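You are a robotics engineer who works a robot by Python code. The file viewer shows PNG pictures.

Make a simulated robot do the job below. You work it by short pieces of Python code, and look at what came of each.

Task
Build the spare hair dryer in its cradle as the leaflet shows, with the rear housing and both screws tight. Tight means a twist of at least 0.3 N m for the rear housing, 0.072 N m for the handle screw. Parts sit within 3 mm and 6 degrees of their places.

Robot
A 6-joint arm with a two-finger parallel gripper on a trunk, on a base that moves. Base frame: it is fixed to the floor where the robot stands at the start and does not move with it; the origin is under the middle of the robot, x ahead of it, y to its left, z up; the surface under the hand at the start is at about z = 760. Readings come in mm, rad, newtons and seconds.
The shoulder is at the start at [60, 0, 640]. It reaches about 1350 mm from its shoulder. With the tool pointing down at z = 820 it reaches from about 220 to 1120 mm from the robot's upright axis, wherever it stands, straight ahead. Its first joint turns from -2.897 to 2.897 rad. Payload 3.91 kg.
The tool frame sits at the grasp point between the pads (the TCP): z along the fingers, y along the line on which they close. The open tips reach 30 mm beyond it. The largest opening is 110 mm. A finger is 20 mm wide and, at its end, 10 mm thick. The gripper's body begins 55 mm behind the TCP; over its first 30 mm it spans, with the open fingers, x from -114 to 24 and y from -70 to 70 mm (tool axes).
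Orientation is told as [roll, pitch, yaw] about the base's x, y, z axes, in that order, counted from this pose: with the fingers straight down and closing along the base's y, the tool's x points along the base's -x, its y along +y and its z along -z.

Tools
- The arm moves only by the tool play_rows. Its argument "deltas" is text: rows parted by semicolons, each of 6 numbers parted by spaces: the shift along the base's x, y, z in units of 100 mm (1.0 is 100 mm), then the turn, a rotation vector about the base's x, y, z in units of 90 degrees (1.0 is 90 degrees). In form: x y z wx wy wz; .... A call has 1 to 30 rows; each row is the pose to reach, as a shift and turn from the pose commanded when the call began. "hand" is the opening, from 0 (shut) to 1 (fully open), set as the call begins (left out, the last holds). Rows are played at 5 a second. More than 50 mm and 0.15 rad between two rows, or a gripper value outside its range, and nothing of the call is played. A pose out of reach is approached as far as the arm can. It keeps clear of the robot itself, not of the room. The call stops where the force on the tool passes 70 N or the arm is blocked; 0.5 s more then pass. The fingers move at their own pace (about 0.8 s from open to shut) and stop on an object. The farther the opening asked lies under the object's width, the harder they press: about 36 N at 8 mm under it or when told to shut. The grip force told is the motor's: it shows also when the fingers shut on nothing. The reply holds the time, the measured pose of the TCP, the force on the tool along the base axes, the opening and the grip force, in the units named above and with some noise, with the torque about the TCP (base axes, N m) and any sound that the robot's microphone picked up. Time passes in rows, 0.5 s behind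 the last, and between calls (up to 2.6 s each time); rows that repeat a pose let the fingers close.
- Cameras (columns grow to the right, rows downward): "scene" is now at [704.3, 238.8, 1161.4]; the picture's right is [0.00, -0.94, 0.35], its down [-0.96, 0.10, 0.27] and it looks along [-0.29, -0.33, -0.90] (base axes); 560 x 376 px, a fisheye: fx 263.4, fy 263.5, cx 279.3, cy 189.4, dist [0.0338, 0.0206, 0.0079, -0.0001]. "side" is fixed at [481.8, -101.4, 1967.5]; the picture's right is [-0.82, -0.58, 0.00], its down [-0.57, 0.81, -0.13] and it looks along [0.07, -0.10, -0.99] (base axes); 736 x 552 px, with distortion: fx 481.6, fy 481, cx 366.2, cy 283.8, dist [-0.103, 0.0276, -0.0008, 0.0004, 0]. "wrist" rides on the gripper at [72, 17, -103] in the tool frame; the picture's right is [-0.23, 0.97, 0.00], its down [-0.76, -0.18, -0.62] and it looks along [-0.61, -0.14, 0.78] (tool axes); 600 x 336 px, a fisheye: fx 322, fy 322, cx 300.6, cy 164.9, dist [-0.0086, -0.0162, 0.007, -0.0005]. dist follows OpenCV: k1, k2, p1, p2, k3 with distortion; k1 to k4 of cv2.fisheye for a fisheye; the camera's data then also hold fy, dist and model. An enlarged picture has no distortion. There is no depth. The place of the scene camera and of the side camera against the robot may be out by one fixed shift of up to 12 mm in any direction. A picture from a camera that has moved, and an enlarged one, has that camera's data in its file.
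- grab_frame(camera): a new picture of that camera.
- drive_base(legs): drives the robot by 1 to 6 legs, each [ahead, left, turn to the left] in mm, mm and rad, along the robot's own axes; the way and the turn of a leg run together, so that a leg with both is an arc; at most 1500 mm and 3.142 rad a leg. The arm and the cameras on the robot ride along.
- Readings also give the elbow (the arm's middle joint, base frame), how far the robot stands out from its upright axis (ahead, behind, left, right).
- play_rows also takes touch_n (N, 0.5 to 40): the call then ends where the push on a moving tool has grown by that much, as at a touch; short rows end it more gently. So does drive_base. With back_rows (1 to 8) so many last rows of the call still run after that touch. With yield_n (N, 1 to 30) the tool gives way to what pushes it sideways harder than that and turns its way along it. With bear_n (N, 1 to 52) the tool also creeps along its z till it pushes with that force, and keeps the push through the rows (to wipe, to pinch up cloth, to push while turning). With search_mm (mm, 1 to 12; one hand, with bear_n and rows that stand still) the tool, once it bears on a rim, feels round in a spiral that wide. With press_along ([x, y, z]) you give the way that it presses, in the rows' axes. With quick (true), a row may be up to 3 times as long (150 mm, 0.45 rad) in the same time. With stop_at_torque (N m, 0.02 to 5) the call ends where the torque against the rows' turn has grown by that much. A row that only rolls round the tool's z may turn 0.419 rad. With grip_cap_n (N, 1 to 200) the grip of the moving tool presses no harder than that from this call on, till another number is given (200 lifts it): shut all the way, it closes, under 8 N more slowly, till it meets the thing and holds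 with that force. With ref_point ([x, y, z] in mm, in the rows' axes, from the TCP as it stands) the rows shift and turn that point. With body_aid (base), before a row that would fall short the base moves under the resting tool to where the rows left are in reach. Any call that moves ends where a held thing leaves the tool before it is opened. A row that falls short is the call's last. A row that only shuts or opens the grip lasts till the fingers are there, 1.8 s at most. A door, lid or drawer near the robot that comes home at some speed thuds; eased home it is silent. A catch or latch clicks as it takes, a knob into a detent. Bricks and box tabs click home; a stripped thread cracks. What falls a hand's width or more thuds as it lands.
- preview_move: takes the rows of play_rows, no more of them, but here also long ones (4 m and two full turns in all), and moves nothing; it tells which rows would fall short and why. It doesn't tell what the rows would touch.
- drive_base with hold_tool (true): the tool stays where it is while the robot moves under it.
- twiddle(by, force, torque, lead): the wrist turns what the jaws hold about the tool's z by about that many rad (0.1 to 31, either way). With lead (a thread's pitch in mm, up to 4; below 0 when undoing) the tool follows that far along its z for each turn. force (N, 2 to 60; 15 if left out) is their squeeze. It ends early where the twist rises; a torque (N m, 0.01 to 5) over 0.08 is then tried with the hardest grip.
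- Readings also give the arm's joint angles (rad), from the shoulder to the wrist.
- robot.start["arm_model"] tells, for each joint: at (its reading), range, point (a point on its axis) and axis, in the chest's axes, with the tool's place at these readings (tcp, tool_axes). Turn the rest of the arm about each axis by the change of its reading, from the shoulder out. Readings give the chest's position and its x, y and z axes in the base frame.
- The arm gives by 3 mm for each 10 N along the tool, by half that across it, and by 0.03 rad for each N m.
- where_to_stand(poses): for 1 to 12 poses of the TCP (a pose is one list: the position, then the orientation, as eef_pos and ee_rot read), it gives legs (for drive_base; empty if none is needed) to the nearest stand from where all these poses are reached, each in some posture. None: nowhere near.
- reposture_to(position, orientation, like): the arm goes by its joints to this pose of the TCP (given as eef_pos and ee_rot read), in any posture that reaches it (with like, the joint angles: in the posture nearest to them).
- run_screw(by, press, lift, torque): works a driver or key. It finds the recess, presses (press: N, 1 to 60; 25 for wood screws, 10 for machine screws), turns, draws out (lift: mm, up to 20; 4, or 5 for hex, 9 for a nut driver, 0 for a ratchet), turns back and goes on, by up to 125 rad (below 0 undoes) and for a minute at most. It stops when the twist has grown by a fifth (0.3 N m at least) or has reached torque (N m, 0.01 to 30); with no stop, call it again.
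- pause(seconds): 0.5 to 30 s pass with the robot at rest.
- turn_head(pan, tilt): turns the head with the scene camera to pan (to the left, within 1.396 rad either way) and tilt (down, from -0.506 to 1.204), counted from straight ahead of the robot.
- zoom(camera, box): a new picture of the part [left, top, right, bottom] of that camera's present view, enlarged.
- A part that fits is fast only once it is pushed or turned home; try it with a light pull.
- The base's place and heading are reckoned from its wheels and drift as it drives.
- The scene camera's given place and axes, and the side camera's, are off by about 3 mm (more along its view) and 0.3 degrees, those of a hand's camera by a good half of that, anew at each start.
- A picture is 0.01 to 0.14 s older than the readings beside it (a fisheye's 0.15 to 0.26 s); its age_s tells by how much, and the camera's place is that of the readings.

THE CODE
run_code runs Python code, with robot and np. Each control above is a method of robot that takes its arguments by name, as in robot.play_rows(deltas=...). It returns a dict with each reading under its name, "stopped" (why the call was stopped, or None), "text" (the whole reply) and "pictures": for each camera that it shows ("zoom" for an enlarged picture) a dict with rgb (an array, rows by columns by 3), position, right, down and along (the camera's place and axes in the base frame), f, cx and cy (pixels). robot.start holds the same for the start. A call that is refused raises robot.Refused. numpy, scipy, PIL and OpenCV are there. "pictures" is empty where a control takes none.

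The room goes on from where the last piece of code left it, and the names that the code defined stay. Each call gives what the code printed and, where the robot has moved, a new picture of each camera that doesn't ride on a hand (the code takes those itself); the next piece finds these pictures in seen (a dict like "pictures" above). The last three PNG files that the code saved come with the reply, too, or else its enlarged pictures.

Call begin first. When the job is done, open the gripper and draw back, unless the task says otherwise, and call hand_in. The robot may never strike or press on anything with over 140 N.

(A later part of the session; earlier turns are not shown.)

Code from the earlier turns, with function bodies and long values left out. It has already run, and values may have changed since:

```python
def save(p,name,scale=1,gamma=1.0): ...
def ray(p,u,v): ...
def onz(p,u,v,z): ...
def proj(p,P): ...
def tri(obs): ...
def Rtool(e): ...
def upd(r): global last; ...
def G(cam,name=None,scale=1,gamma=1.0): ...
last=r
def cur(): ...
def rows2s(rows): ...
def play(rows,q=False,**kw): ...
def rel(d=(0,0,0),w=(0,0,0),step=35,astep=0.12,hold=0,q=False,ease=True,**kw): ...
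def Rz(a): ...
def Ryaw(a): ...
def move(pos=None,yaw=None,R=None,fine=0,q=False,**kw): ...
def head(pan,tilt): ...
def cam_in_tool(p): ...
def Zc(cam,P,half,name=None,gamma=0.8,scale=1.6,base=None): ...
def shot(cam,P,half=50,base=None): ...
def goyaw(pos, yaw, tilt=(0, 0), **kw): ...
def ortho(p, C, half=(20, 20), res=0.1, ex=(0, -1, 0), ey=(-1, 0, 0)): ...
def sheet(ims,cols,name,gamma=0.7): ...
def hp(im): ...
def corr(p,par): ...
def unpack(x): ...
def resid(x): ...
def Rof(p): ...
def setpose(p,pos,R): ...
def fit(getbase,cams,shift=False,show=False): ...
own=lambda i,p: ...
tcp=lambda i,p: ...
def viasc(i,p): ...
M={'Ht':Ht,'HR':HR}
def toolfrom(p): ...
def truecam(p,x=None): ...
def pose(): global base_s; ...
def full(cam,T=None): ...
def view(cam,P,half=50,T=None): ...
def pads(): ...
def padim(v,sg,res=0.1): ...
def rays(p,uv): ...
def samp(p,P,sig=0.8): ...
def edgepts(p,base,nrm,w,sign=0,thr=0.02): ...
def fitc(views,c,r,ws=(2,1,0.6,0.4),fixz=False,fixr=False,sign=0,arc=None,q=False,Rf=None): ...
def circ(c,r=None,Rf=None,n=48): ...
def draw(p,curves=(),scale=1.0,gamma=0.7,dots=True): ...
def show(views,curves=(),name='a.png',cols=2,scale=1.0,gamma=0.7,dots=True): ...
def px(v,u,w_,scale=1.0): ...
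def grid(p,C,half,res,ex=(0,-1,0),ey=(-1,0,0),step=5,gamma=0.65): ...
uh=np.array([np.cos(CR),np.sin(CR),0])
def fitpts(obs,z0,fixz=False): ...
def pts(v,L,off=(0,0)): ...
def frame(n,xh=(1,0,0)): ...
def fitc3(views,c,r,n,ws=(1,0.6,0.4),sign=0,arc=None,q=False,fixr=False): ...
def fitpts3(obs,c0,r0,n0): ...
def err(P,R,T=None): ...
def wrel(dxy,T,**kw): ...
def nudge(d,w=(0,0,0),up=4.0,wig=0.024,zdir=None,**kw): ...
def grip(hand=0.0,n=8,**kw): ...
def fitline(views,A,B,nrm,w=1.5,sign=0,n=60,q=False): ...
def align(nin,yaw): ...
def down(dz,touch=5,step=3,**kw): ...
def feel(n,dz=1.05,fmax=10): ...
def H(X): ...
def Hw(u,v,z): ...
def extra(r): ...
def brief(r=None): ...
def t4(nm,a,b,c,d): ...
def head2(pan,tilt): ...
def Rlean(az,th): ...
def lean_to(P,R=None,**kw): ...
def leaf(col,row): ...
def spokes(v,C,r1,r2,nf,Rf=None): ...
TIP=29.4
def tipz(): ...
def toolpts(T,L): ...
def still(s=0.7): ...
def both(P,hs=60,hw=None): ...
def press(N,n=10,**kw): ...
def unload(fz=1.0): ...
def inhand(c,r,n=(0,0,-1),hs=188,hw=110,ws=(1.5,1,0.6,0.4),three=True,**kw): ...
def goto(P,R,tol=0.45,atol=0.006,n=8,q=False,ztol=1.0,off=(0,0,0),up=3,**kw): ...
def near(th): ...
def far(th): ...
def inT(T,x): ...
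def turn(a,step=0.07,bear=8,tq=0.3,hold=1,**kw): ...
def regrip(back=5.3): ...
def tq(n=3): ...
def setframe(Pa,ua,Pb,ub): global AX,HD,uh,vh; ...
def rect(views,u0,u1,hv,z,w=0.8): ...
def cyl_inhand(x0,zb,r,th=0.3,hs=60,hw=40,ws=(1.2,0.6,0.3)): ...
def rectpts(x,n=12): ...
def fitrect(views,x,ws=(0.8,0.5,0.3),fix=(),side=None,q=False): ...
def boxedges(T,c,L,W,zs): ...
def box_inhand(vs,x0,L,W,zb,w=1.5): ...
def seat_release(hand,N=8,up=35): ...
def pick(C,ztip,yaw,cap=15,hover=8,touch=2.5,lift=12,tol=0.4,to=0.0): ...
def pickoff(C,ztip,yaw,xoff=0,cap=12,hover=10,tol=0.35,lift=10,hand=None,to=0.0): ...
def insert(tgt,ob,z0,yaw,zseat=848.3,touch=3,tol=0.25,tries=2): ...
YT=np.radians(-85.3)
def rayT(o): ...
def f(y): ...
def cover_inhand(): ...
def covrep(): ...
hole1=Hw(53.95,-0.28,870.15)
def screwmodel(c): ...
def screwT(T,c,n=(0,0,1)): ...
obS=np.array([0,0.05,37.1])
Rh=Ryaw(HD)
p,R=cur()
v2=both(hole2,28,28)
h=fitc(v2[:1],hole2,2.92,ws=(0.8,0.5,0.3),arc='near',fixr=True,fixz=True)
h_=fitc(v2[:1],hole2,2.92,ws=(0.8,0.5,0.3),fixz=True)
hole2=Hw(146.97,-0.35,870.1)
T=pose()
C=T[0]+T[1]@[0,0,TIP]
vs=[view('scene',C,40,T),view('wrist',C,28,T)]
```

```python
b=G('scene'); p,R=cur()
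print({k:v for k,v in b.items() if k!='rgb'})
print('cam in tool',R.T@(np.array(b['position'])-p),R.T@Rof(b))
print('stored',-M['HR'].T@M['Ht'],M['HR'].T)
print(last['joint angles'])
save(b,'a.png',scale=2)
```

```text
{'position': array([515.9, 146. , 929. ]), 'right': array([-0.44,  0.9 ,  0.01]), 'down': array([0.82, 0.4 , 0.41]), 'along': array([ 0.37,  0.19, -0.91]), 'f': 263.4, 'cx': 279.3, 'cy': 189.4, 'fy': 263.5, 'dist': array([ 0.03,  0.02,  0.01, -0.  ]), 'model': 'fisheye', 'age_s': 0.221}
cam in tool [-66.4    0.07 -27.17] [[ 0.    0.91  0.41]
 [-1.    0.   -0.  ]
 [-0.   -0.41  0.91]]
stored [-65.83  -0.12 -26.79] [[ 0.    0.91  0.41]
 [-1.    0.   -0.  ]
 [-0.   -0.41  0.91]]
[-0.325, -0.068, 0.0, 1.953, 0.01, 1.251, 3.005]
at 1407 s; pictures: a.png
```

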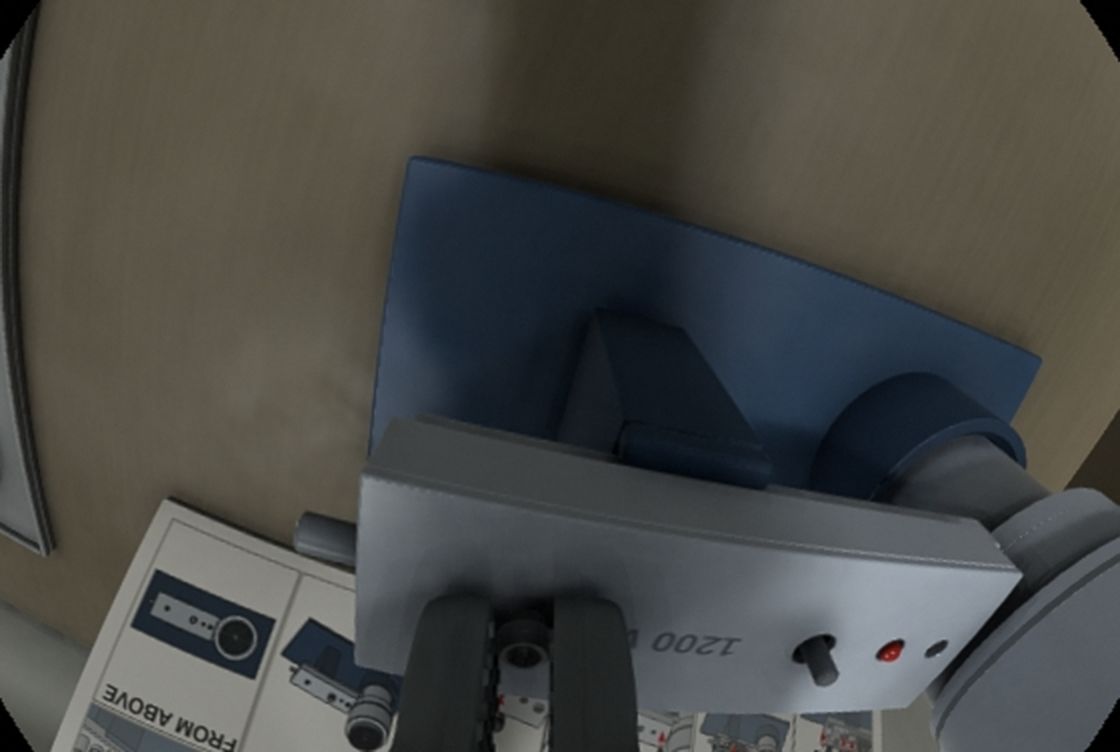

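```python
for i in range(2):
    r=rel([0,0,1.1],hold=3,q=True); still(0.5); T=pose(); print('tip',H(T[0]+T[1]@obS),r.get('mean force'))
    if r['mean force'][2]<-2: break
```

```text
tip [147.32  -0.83 865.48] [0.16, -0.26, 0.68]
tip [146.5   -1.01 866.01] [0.75, -0.7, -0.78]
at 1410 s; pictures: scene, side
```

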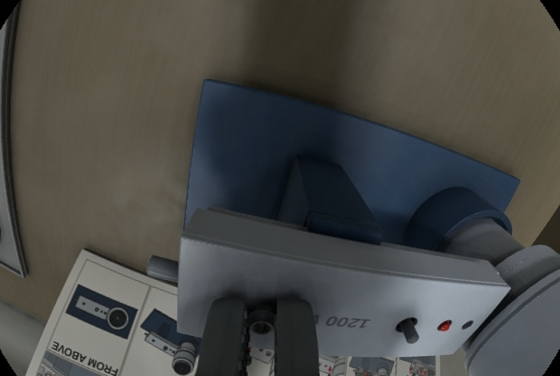

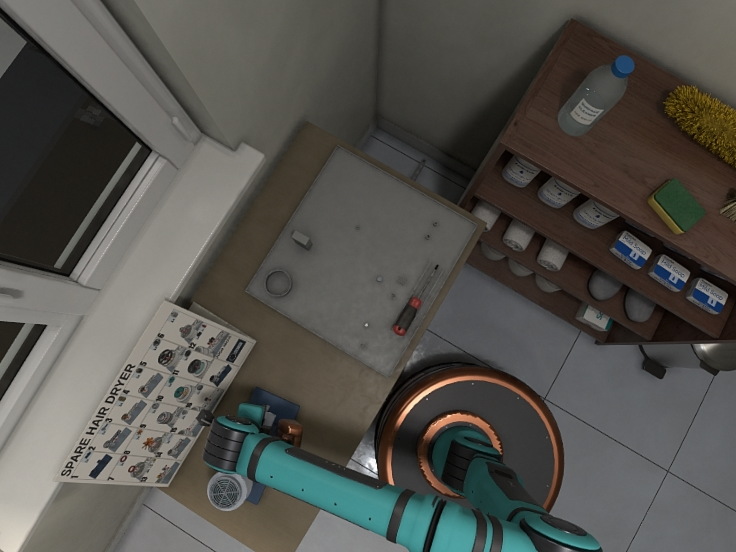

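```python
play([np.zeros(6)]*8,bear_n=2.5); play([np.zeros(6)]*5,bear_n=1.2,q=True); T=pose(); print('tip',H(T[0]+T[1]@obS))
grip(0.16,5,q=True); rel([0,0,30],step=6,hold=1,q=True)
p,R=cur(); move(p+[0,0,5],yaw=HD,hold=2,hand=0.3)
v2=both(Hw(147,-0.5,877),28,28)
h=fitc(v2,Hw(147,-0.5,877.5),3.65,ws=(1,0.6,0.3),fixr=True); print(H(h))
show(v2,screwmodel(h),'a.png')
```

```text
t 1412.2 pos [574.8, 174.7, 902.3] rot [-0.009, 0.007, -2.684] F [-1.2, 0.4, 2.1] T [0.05, 0.03, -0.03] w 8.1 gf 15.4  ['mean force: [-0.31, 0.75, 2.49]']
tip [148.33  -0.19 865.49]
t 1420.5 pos [575.7, 174.4, 936.4] rot [0.006, -0.006, -1.361] F [0.0, 0.0, -0.8] T [0.0, 0.01, 0.02] w 33.0 gf 0.0  ['mean force: [0.12, 0.05, 0.05]']
circle [574.76 175.51 877.19   3.65] n 232 inl 0.56 med 0.127
[147.4   -0.41 877.19]
at 1421 s; pictures: scene, side, a.png
```

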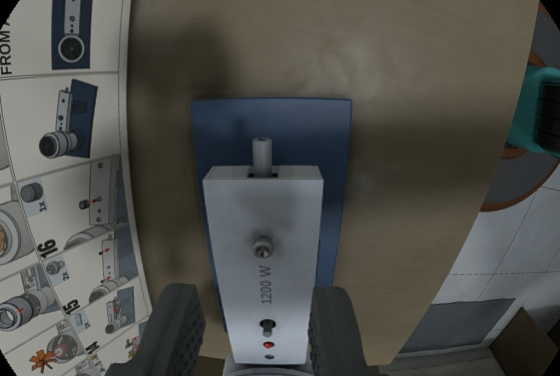

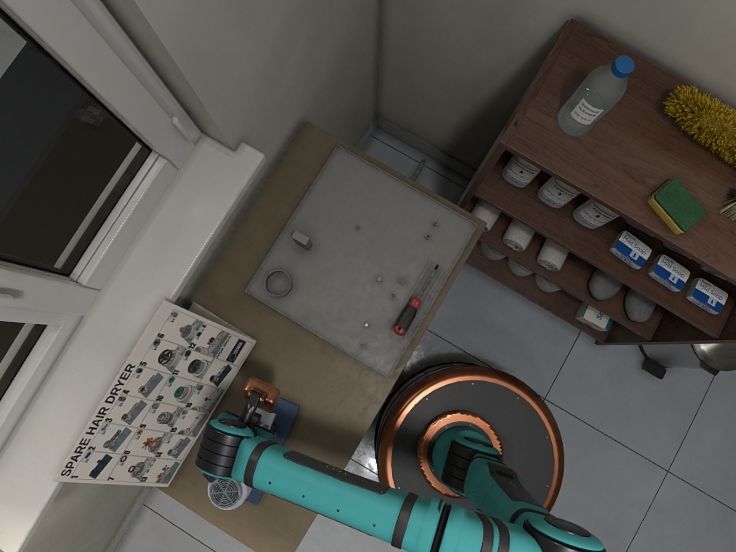

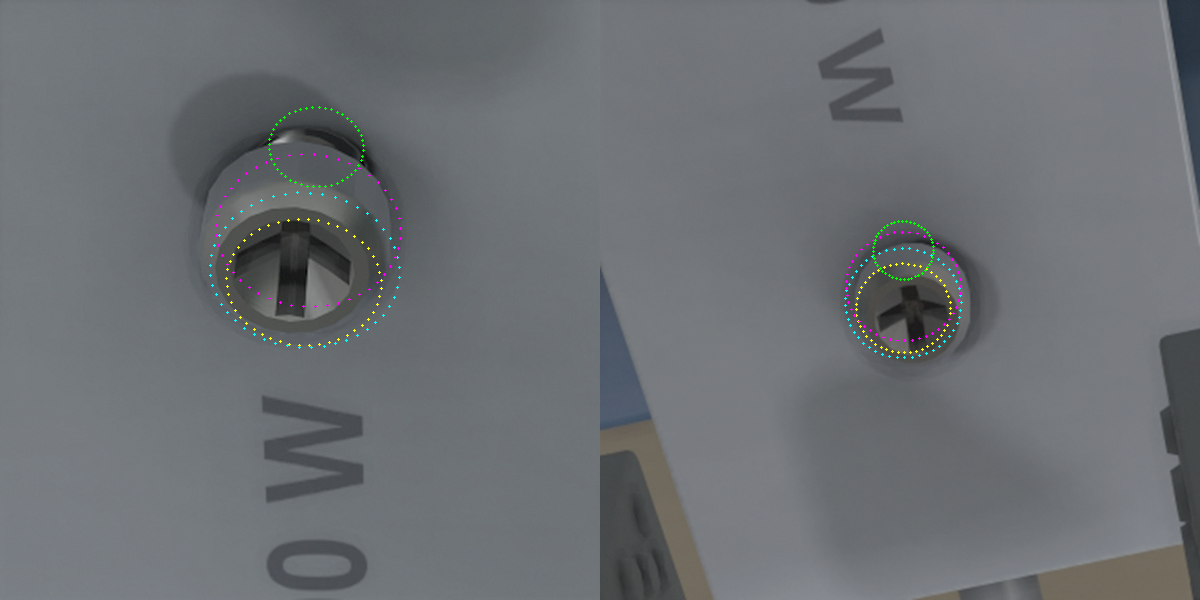

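```python
s,w=v2
X,e=tri([px(s,295,268),px(w,311,318)]); print('screw top',H(X),e)
move(Hw(95,0,935),yaw=HD,hold=2,step=15)
v3=both(hole1,28,28)
h=fitc(v3[:1],hole1+uh*0.8,2.92,ws=(1.2,0.6,0.3),arc='near',fixr=True,fixz=True); print(H(h))
v4=[view('scene',Hw(69.7,0,870.1),28),view('wrist',Hw(69.7,0,870.1),28)]
hl=fitc(v4,Hw(69.7,0,870.1),3.3,ws=(1.2,0.6,0.3),arc='near',fixr=True); print(H(hl))
hole1=h[:3]
p,R=cur(); move([p[0],p[1],990],R=R,q=True)
move([512,-120,990],yaw=YT,q=True)
move([512,-120,865],yaw=YT,hold=2,hand=0.3)
vs=both([512,-135,776],40,35)
show(v3[:1]+v4[1:]+vs,[circ(h),circ(hl)],'a.png',scale=0.9)
```

```text
screw top [148.26  -0.01 877.17] [0.0, 0.0]
t 1422.8 pos [563.4, 225.8, 935.5] rot [0.005, 0.0, -1.363] F [0.3, -0.6, 0.2] T [-0.01, -0.03, -0.01] w 33.0 gf 0.0  ['mean force: [0.14, 0.2, 0.11]']
circle [555.55 265.5  870.15   2.92] n 64 inl 1.0 med 0.041
[ 55.38  -0.32 870.15]
circle [558.72 250.79 870.15   3.3 ] n 127 inl 0.89 med 0.028
[ 70.43  -0.31 870.15]
t 1429.8 pos [511.3, -120.4, 866.2] rot [0.003, 0.004, -1.492] F [1.0, -0.1, 0.6] T [0.02, 0.01, -0.02] w 33.0 gf 0.1  ['mean force: [0.01, -0.02, -0.18]']
at 1431 s; pictures: scene, side, a.png
```

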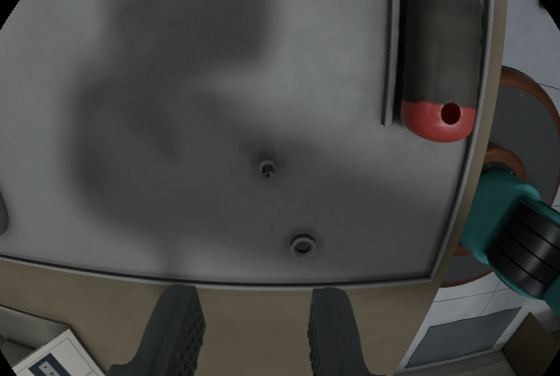

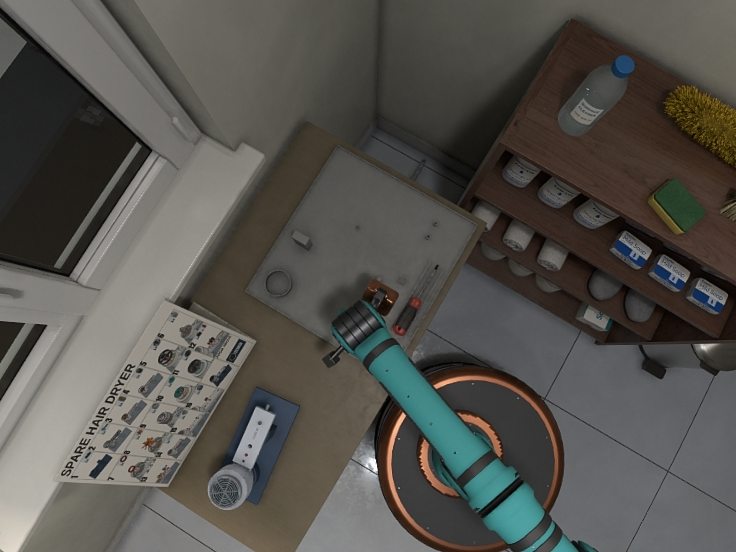

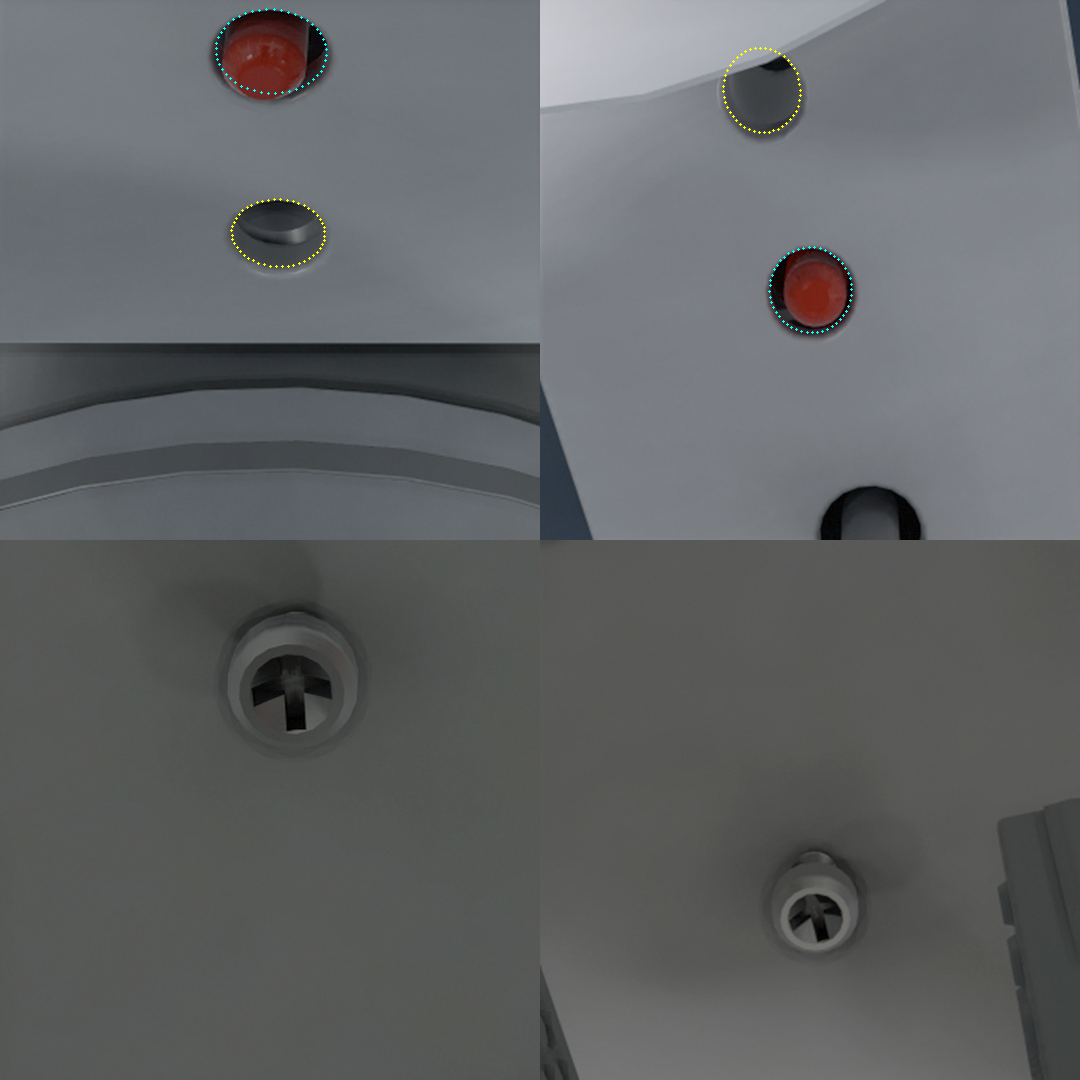

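```python
s,w=vs
sA,e=tri([px(s,292,154,0.9),px(w,275,379,0.9)]); print(sA,e)
pickoff(sA,773.7,YT,xoff=5,cap=12,hover=7,hand=0.15,lift=12,tol=0.3,to=0.03)
still(); T=pose()
C=T[0]+T[1]@[5,0,TIP]
vs=[view('scene',C,40,T),view('wrist',C,28,T)]
show(vs,screwT(T,[5,0,TIP-4.5]),'a.png',gamma=0.5)
```

```text
[ 511.05 -144.81  778.42] [0.02, 0.02]
  goto 8 err [-0.52  0.01  0.7 ] [-1.6  3.8 -2.4] F [0.0, 0.8, 0.2]
tips [ 511.28 -149.7   774.1 ] off [-0.18  0.09]
t 1449.2 pos [511.4, -150.1, 803.2] rot [0.002, 0.004, -1.488] F [-0.3, -0.5, 0.1] T [0.0, 0.02, 0.0] w 8.6 gf 10.8  ['mean force: [-0.14, -0.02, 0.29]']
tips at grip [ 511.47 -149.95  773.98]
t 1450.7 pos [511.9, -151.8, 815.9] rot [0.003, 0.004, -1.488] F [0.2, 0.6, 0.1] T [0.02, -0.01, 0.01] w 8.6 gf 10.3  ['mean force: [0.16, 0.08, 0.42]']
at 1451 s; pictures: scene, side, a.png
```

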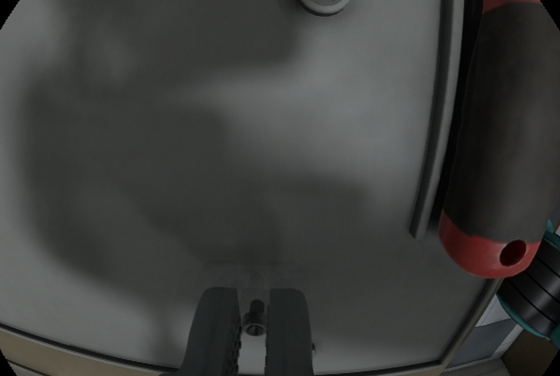

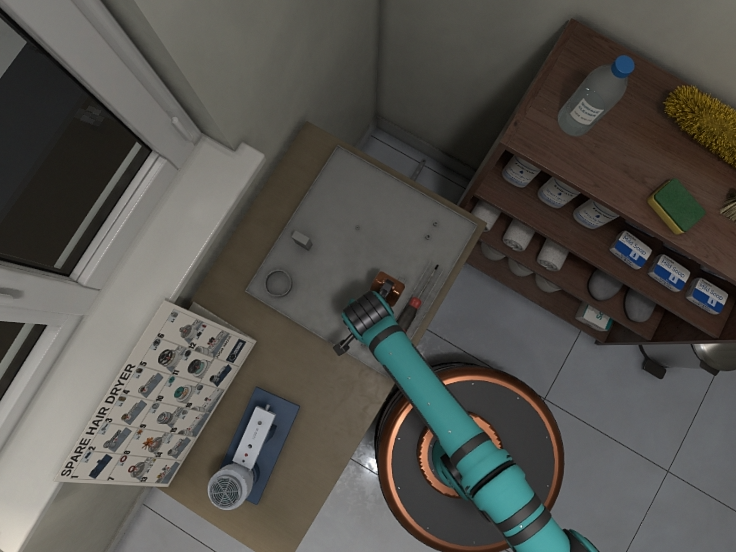

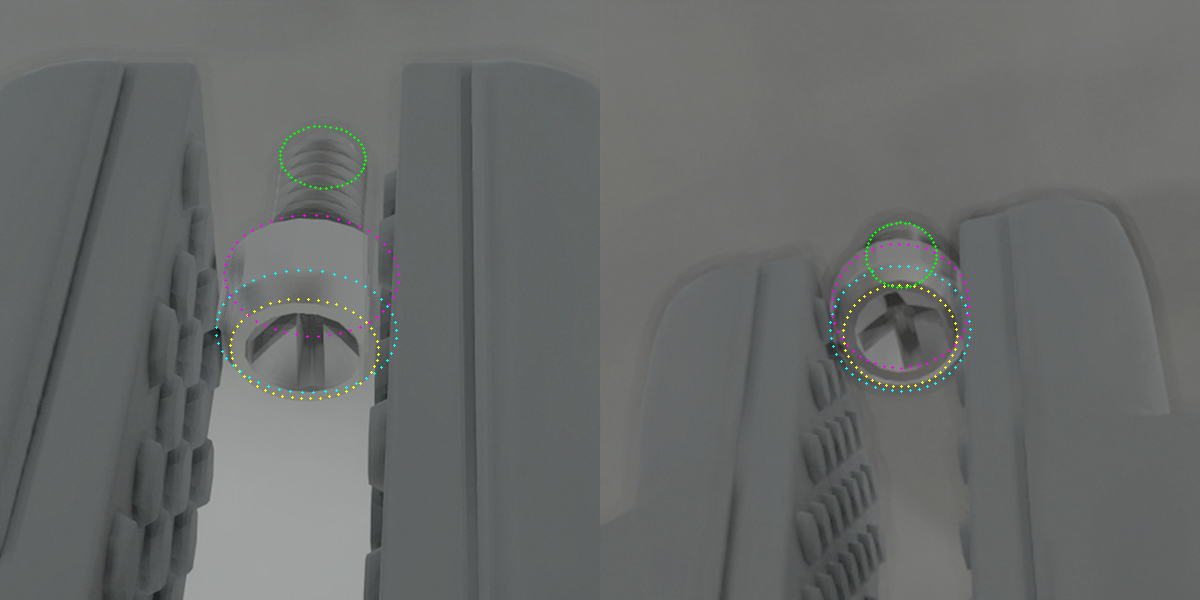

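```python
obS=np.array([5.2,0.05,37.1]); Rh=Ryaw(HD)
p,R=cur(); move([p[0],p[1],1000],R=R,q=True)
move(Hw(85,0,1000),R=Rh,q=True)
move(Hw(72,0,900)-Rh@obS,R=Rh,step=12,hold=2)
still(); T=pose()
v4=[view('scene',Hw(70.4,-0.3,870.1),28,T),view('wrist',hole1,28,T)]
move(Hw(60,0,884)-Rh@obS,R=Rh,step=5,hold=2,touch_n=3)
v3=both(hole1,28,28)
h=fitc(v3[:1],hole1,2.92,ws=(0.8,0.5,0.3),arc='near',fixr=True,fixz=True); print(H(h))
show(v4+v3,[circ(hole1,2.92),circ(Hw(70.43,-0.31,870.15),3.3)],'a.png',scale=0.9)
```

```text
t 1459.6 pos [560.5, 245.0, 937.6] rot [0.004, -0.003, -1.364] F [0.1, 0.6, 0.4] T [0.01, 0.0, -0.04] w 8.6 gf 10.3  ['mean force: [0.39, 0.09, -0.25]']
t 1462.3 pos [556.3, 256.2, 920.2] rot [0.001, 0.001, -1.353] F [0.2, -0.9, -1.1] T [0.01, 0.02, 0.02] w 8.6 gf 10.7  ['mean force: [-0.14, -0.41, -0.08]']
circle [555.53 265.54 870.15   2.92] n 64 inl 0.92 med 0.031
[ 55.34  -0.34 870.15]
at 1463 s; pictures: scene, side, a.png
```

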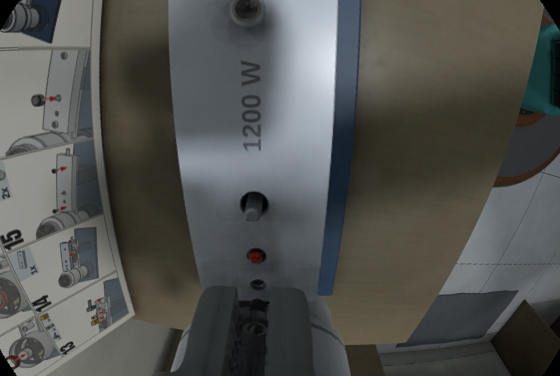

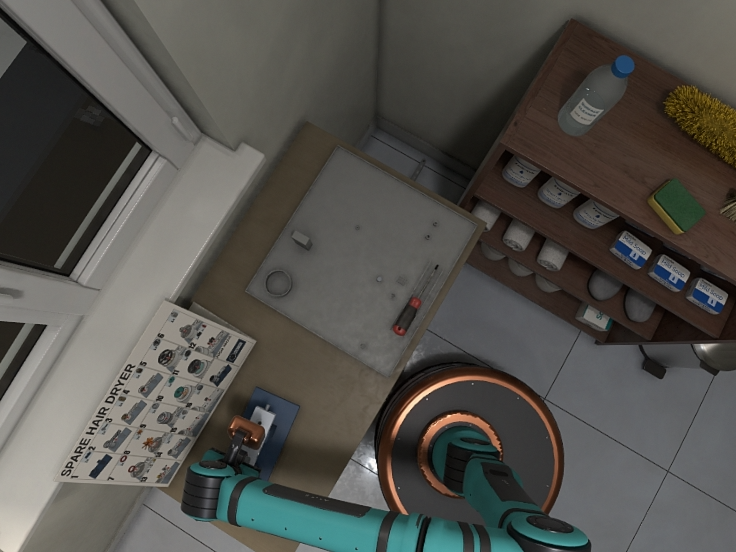

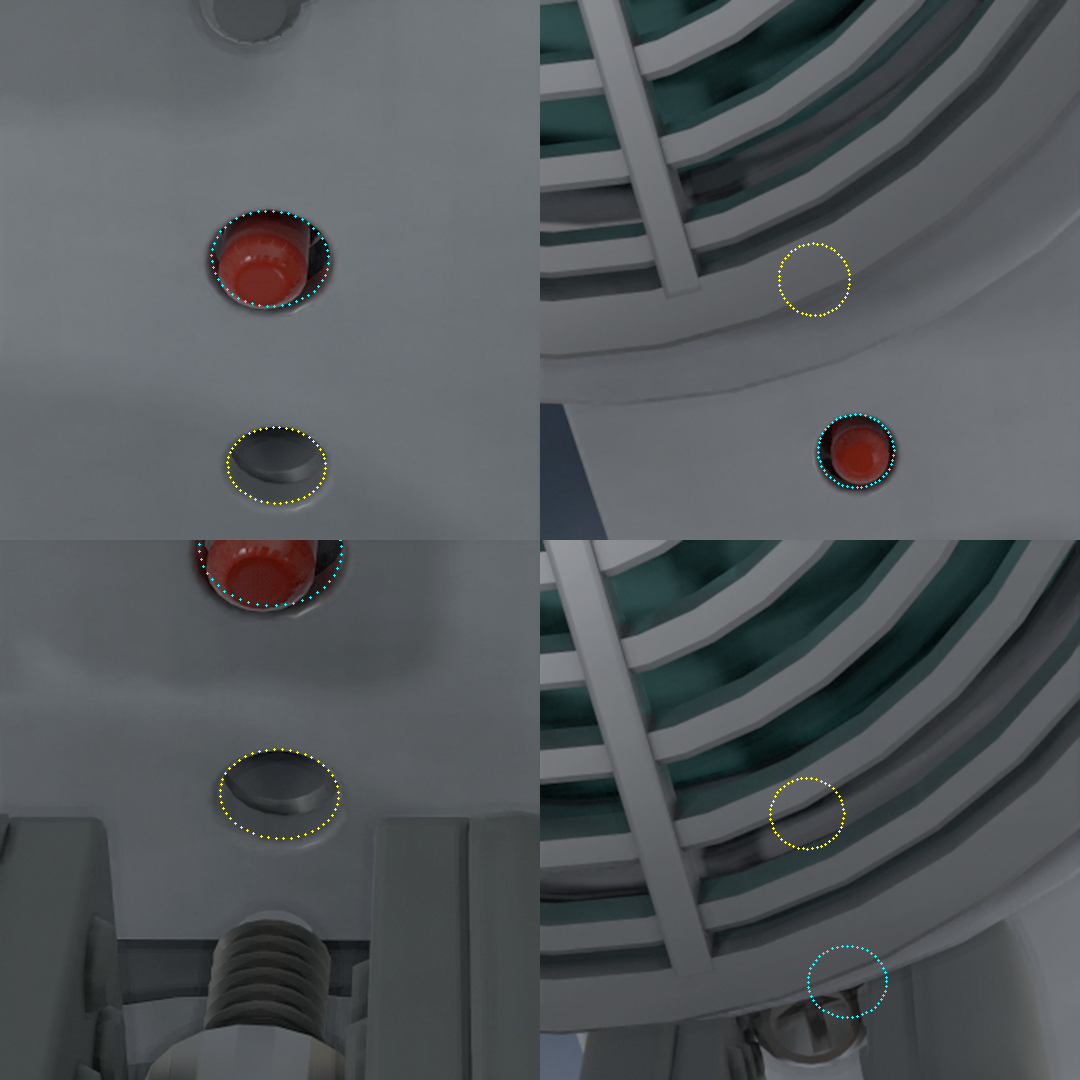

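```python
hole1=Hw(55.3,-0.25,870.15)
goto(np.r_[hole1[:2],872.0],Rh,off=obS,tol=0.3,step=3,n=12)
r=down(8,2.0,step=1.1)
still(); T=pose(); print('tip',H(T[0]+T[1]@obS),last['wrist_force'])
C=T[0]+T[1]@[5,0,TIP]
vs=[view('scene',C,40,T)]
show(vs,screwT(T,[5.2,0,25.05]),'a.png',gamma=0.6)
```

```text
goto 12 err [ 0.19  0.22 -0.1 ] [-1.4  1.1 -0.2] F [-0.7, -0.3, -0.6]
t 1485.2 pos [555.3, 260.4, 902.8] rot [0.001, 0.002, -1.361] F [1.2, 0.4, 1.3] T [0.03, -0.01, -0.05] w 8.6 gf 10.2 STOP stopped in row 8: the force on the tool changed by as much as was aske []
tip [ 55.42  -0.82 865.68] [0.5, 2.2, 0.5]
at 1486 s; pictures: scene, side, a.png
```

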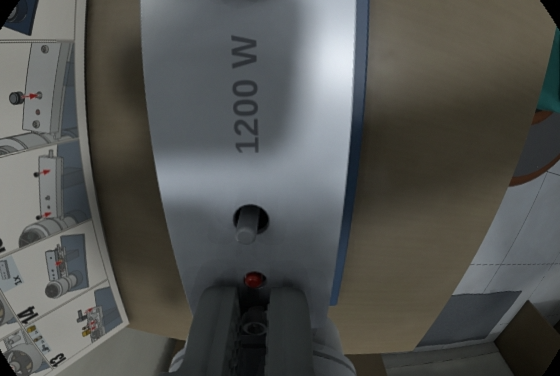

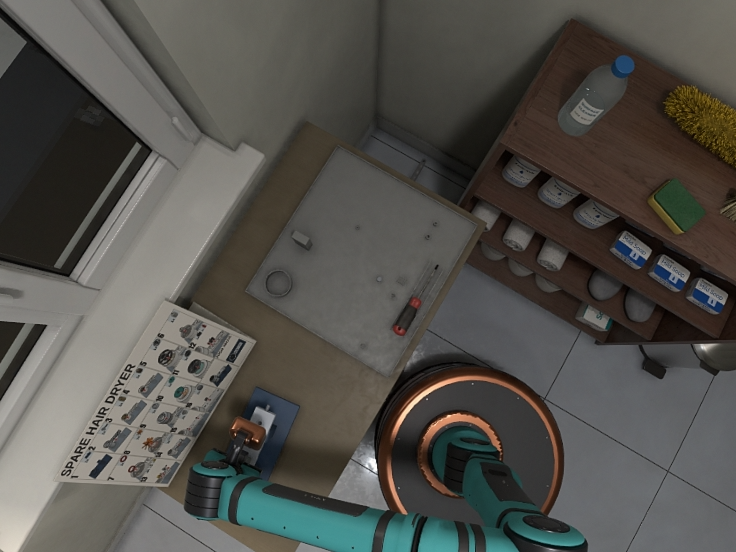

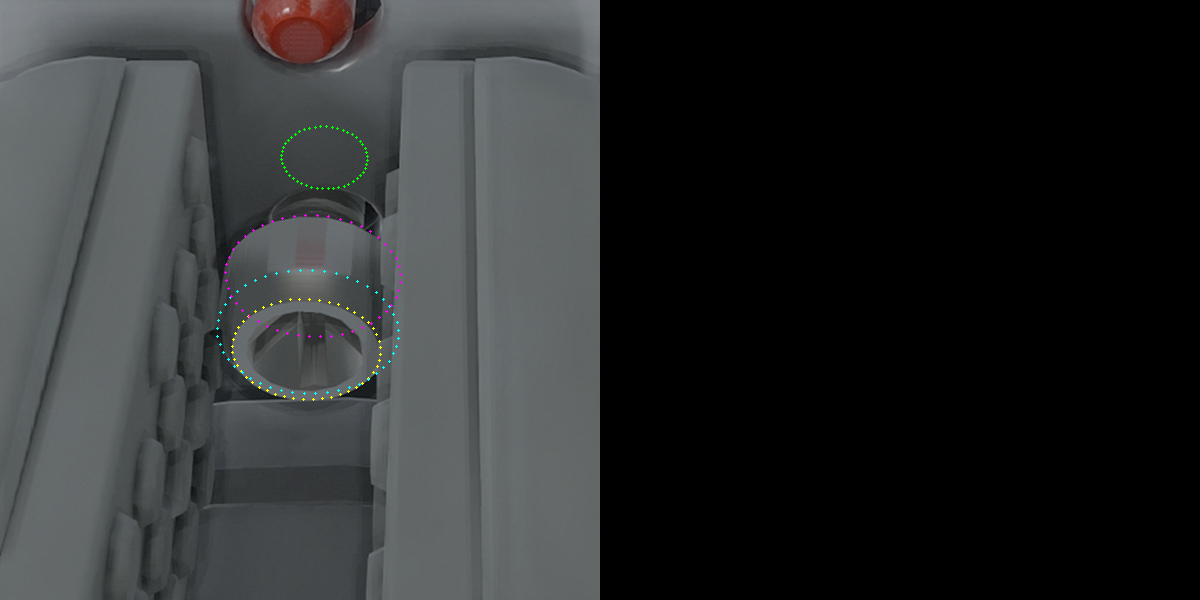

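```python
offb=obS
T=pose(); rp=(T[1]@obS).round(2).tolist()
play([np.zeros(6)]*5,bear_n=2.5,q=True)
r=turn(0.3,step=0.05,bear=2.5,tq=0.1,ref_point=rp)
play([np.zeros(6)]*5,bear_n=1.2,q=True); T=pose(); print('tip',H(T[0]+T[1]@obS),last['wrist_force'])
grip(0.135,5,q=True); rel([0,0,12],step=4,hold=1,q=True)
p,R=cur(); move(p+uh*15+[0,0,12],R=R,step=8,q=True)
move(Hw(85,0,932),yaw=HD,hold=2,hand=0.3,step=10)
v2=both(Hw(55.3,-0.3,877),28,28)
show(v2,screwmodel(Hw(55.3,-0.3,877.6)),'a.png')
```

```text
t 1488.6 pos [554.4, 259.9, 903.0] rot [-0.003, 0.002, -1.661] F [0.6, 1.3, 0.9] T [0.0, -0.01, 0.0] w 8.6 gf 10.4  []
   bottom [555.18 265.36 865.43] J6 2.143
tip [ 55.46  -0.74 865.5 ] [0.5, 0.9, 1.4]
t 1495.4 pos [560.4, 237.0, 930.2] rot [0.005, -0.003, -1.363] F [-0.2, 0.0, 0.2] T [-0.01, 0.0, -0.02] w 33.4 gf 0.0  ['mean force: [-0.05, -0.26, -0.4]']
at 1496 s; pictures: scene, side, a.png
```

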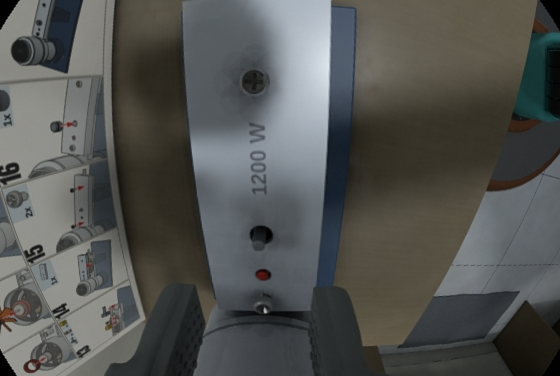

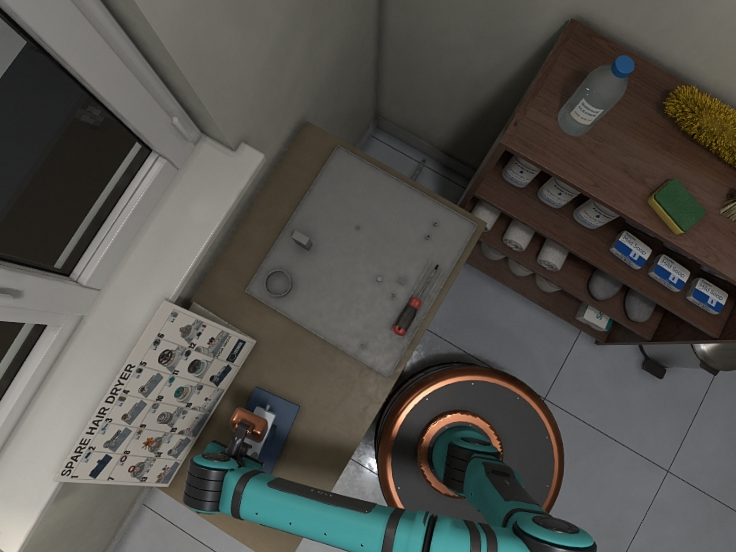

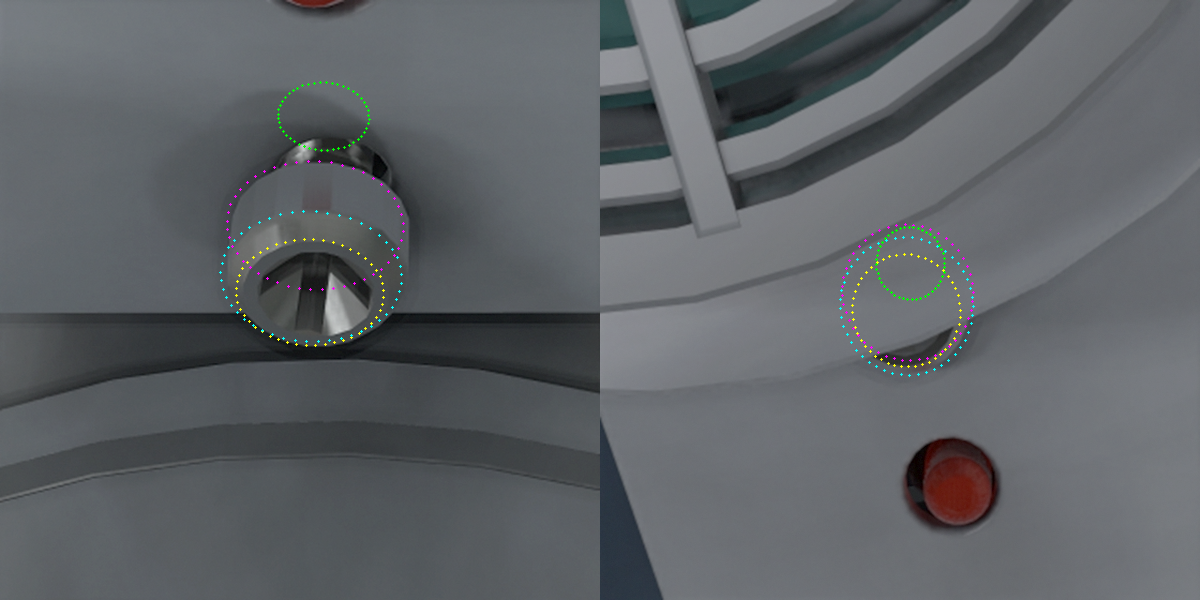

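```python
scr1=Hw(55.3,-0.55,877.6); scr2=Hw(148.26,-0.2,877.2)
p,R=cur(); move([p[0],p[1],1000],R=R,q=True)
move([450,-150,1000],yaw=YT,q=True)
move([447,-165,900],yaw=YT,hold=2,hand=0.9)
still(); T=pose()
vH=[view('scene',[447,-200,780],130,T),view('wrist',[447,-200,780],130,T)]
move([460,-300,890],yaw=YT,hold=2)
still(); T=pose()
vT=[view('scene',[457,-330,780],130,T),view('wrist',[457,-330,780],130,T)]
show(vH+vT,[],'a.png')
```

```text
t 1502.3 pos [449.1, -163.2, 899.2] rot [0.002, 0.004, -1.489] F [0.7, 0.3, -0.2] T [0.0, 0.03, -0.02] w 99.4 gf 0.0  ['mean force: [0.04, -0.42, -0.64]']
t 1504.7 pos [459.1, -300.2, 889.3] rot [0.001, 0.0, -1.491] F [0.5, -0.1, 0.0] T [0.01, -0.02, 0.01] w 99.4 gf 0.1  ['mean force: [-0.02, 0.02, 0.27]']
at 1505 s; pictures: scene, side, a.png
```

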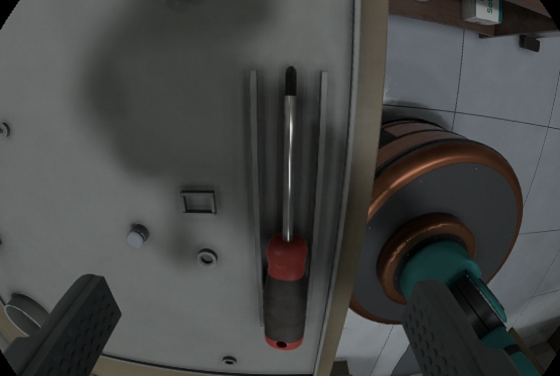

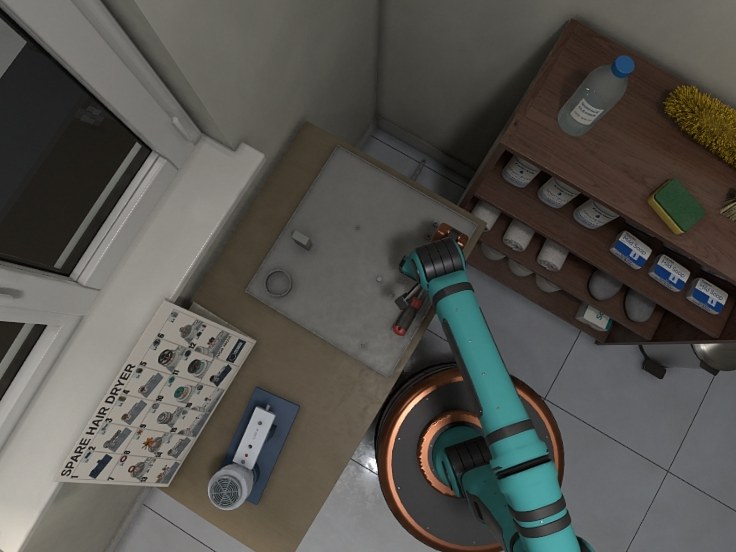

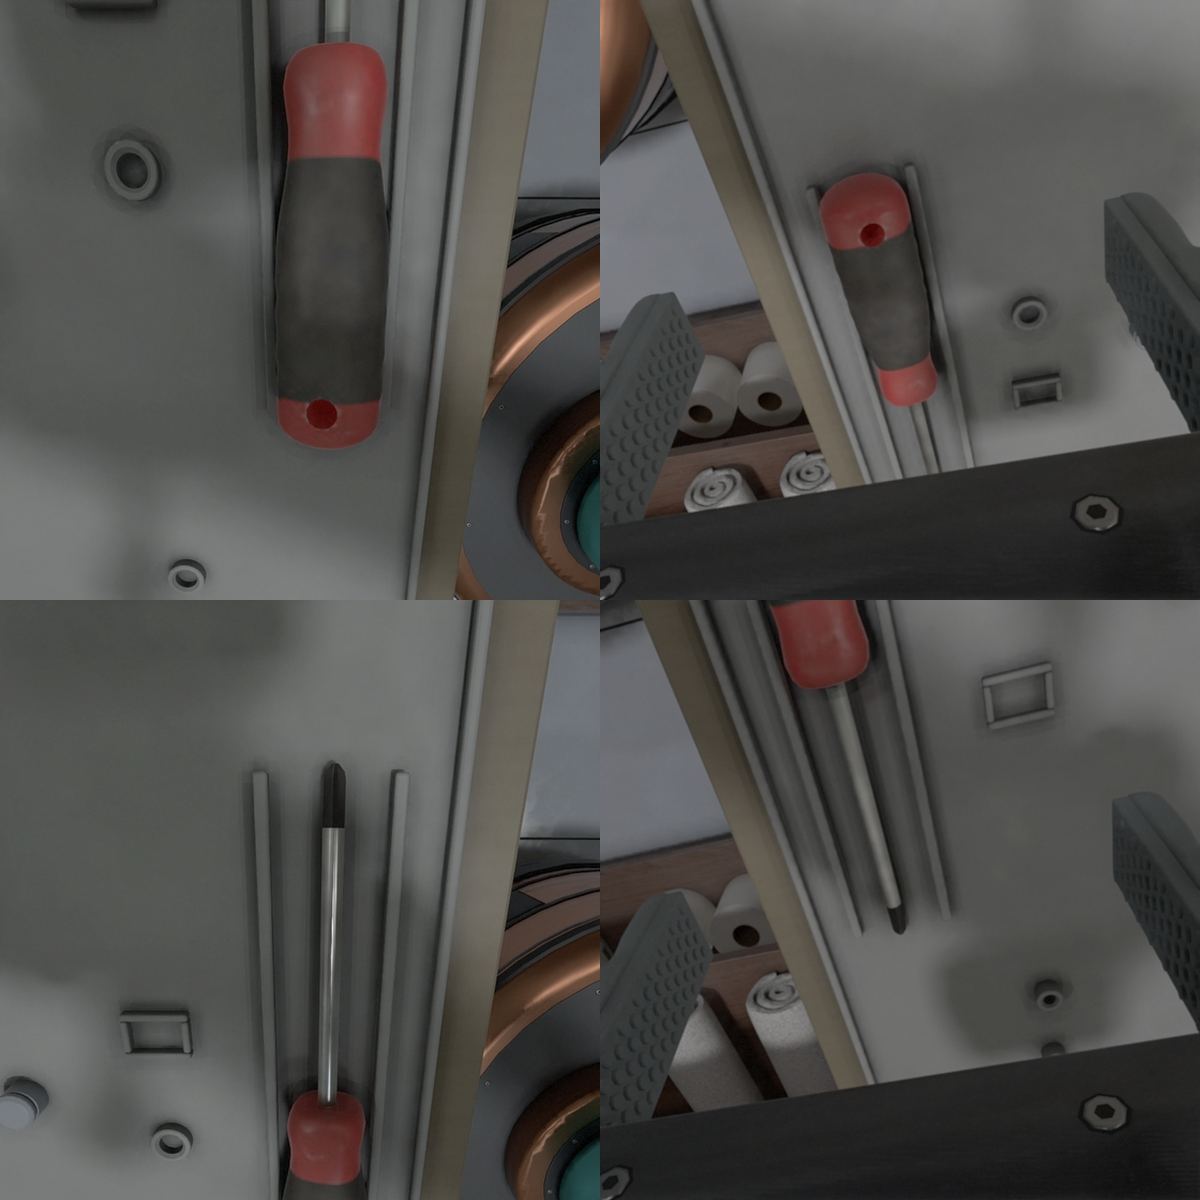

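```python
s,w=vT
tipD,e=tri([px(s,334,163),px(w,301,334)]); print('tip',tipD,e)
b1,e=tri([px(s,334,228),px(w,295,308)]); print('black end',b1,e)
b2,e=tri([px(s,328,505),px(w,236,86)]); print('shaft root',b2,e)
print('rail ends',tri([px(s,260,172),px(w,347,317)]),tri([px(s,402,171),px(w,257,335)]))
s,w=vH
hole,e=tri([px(s,322,414),px(w,273,235)]); print('hang hole',hole,e)
print('rail ends',tri([px(s,270,404),px(w,309,166)]))
for zc in (780,):
  for nm,a,b in (('rear black',(279,400),(381,402)),('mid',(276,290),(387,290)),('widest',(277,245),(388,245)),('neck',(289,157),(380,159)),('front',(284,88),(387,90))):
    A=onz(*px(s,*a),zc);B=onz(*px(s,*b),zc); print(nm,(A+B)/2,np.linalg.norm(A-B).round(1))
print('end',onz(*px(w,262,173),780))
import PIL.Image as I_
a=grid(vH[0],[447,-200,780],(30,70),0.2,ex=(-1,0,0),ey=(0,1,0),step=10); b=grid(vH[1],[447,-200,780],(30,70),0.2,ex=(-1,0,0),ey=(0,1,0),step=10)
I_.fromarray(np.hstack([a,b])).save('a.png')
```

```text
tip [ 452.12 -373.13  771.96] [0.21, 0.21]
black end [ 451.26 -357.45  776.46] [0.35, 0.35]
shaft root [ 444.89 -272.32  781.56] [0.52, 0.52]
rail ends (array([ 471.89, -369.45,  768.98]), [0.03, 0.03]) (array([ 433.33, -372.91,  768.87]), [0.35, 0.35])
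hang hole [ 440.78 -183.36  797.63] [0.18, 0.18]
rail ends (array([ 456.88, -173.16,  763.48]), [0.99, 0.99])
rear black [ 437.54 -181.62  780.  ] 32.8
mid [ 440.43 -215.53  780.  ] 32.5
widest [ 441.34 -227.57  780.  ] 31.3
neck [ 442.91 -248.59  780.  ] 24.0
front [ 444.16 -263.4   780.  ] 25.8
end [ 439.23 -167.39  780.  ]
at 1505 s; pictures: a.png
```

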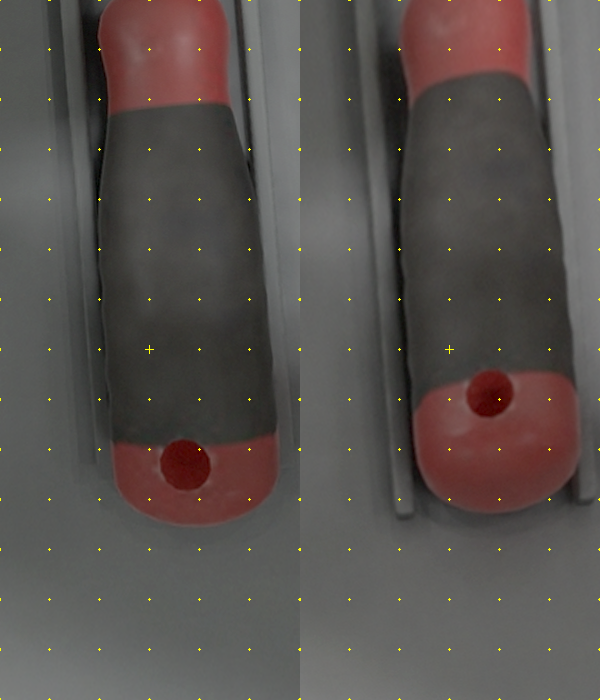

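```python
sdv=G('side')
for nm,uv in (('left edge a',(160,490)),('left edge b',(243,550)),('front a',(297,550)),('front b',(380,410)),('front c',(484,225)),('plate',(258,505))):
    print(nm,onz(sdv,*uv,760.4))
p,R=cur(); move([p[0],p[1],1020],R=R,q=True)
move([420,100,1020],yaw=-1.0,q=True)
move([400,420,1020],yaw=0.0,hold=2)
still(); T=pose(); vE=[full('scene',T),full('wrist',T)]
print(last['joint angles'])
save(vE[1],'a.png',scale=1.5)
```

```text
left edge a [690.57 489.   760.4 ]
left edge b [437.57 481.34 760.4 ]
front a [330.96 402.18 760.4 ]
front b [363.21   6.96 760.4 ]
front c [ 413.06 -530.85  760.4 ]
plate [471.88 370.25 760.4 ]
t 1514.0 pos [401.8, 422.0, 1021.4] rot [0.0, 0.003, 0.002] F [-0.2, 0.3, 0.4] T [-0.02, 0.01, -0.01] w 99.4 gf 0.1  ['mean force: [0.07, -0.16, -0.04]']
[-0.89, -0.091, 0.0, 1.759, 0.002, 1.475, 0.888]
at 1515 s; pictures: scene, side, a.png
```

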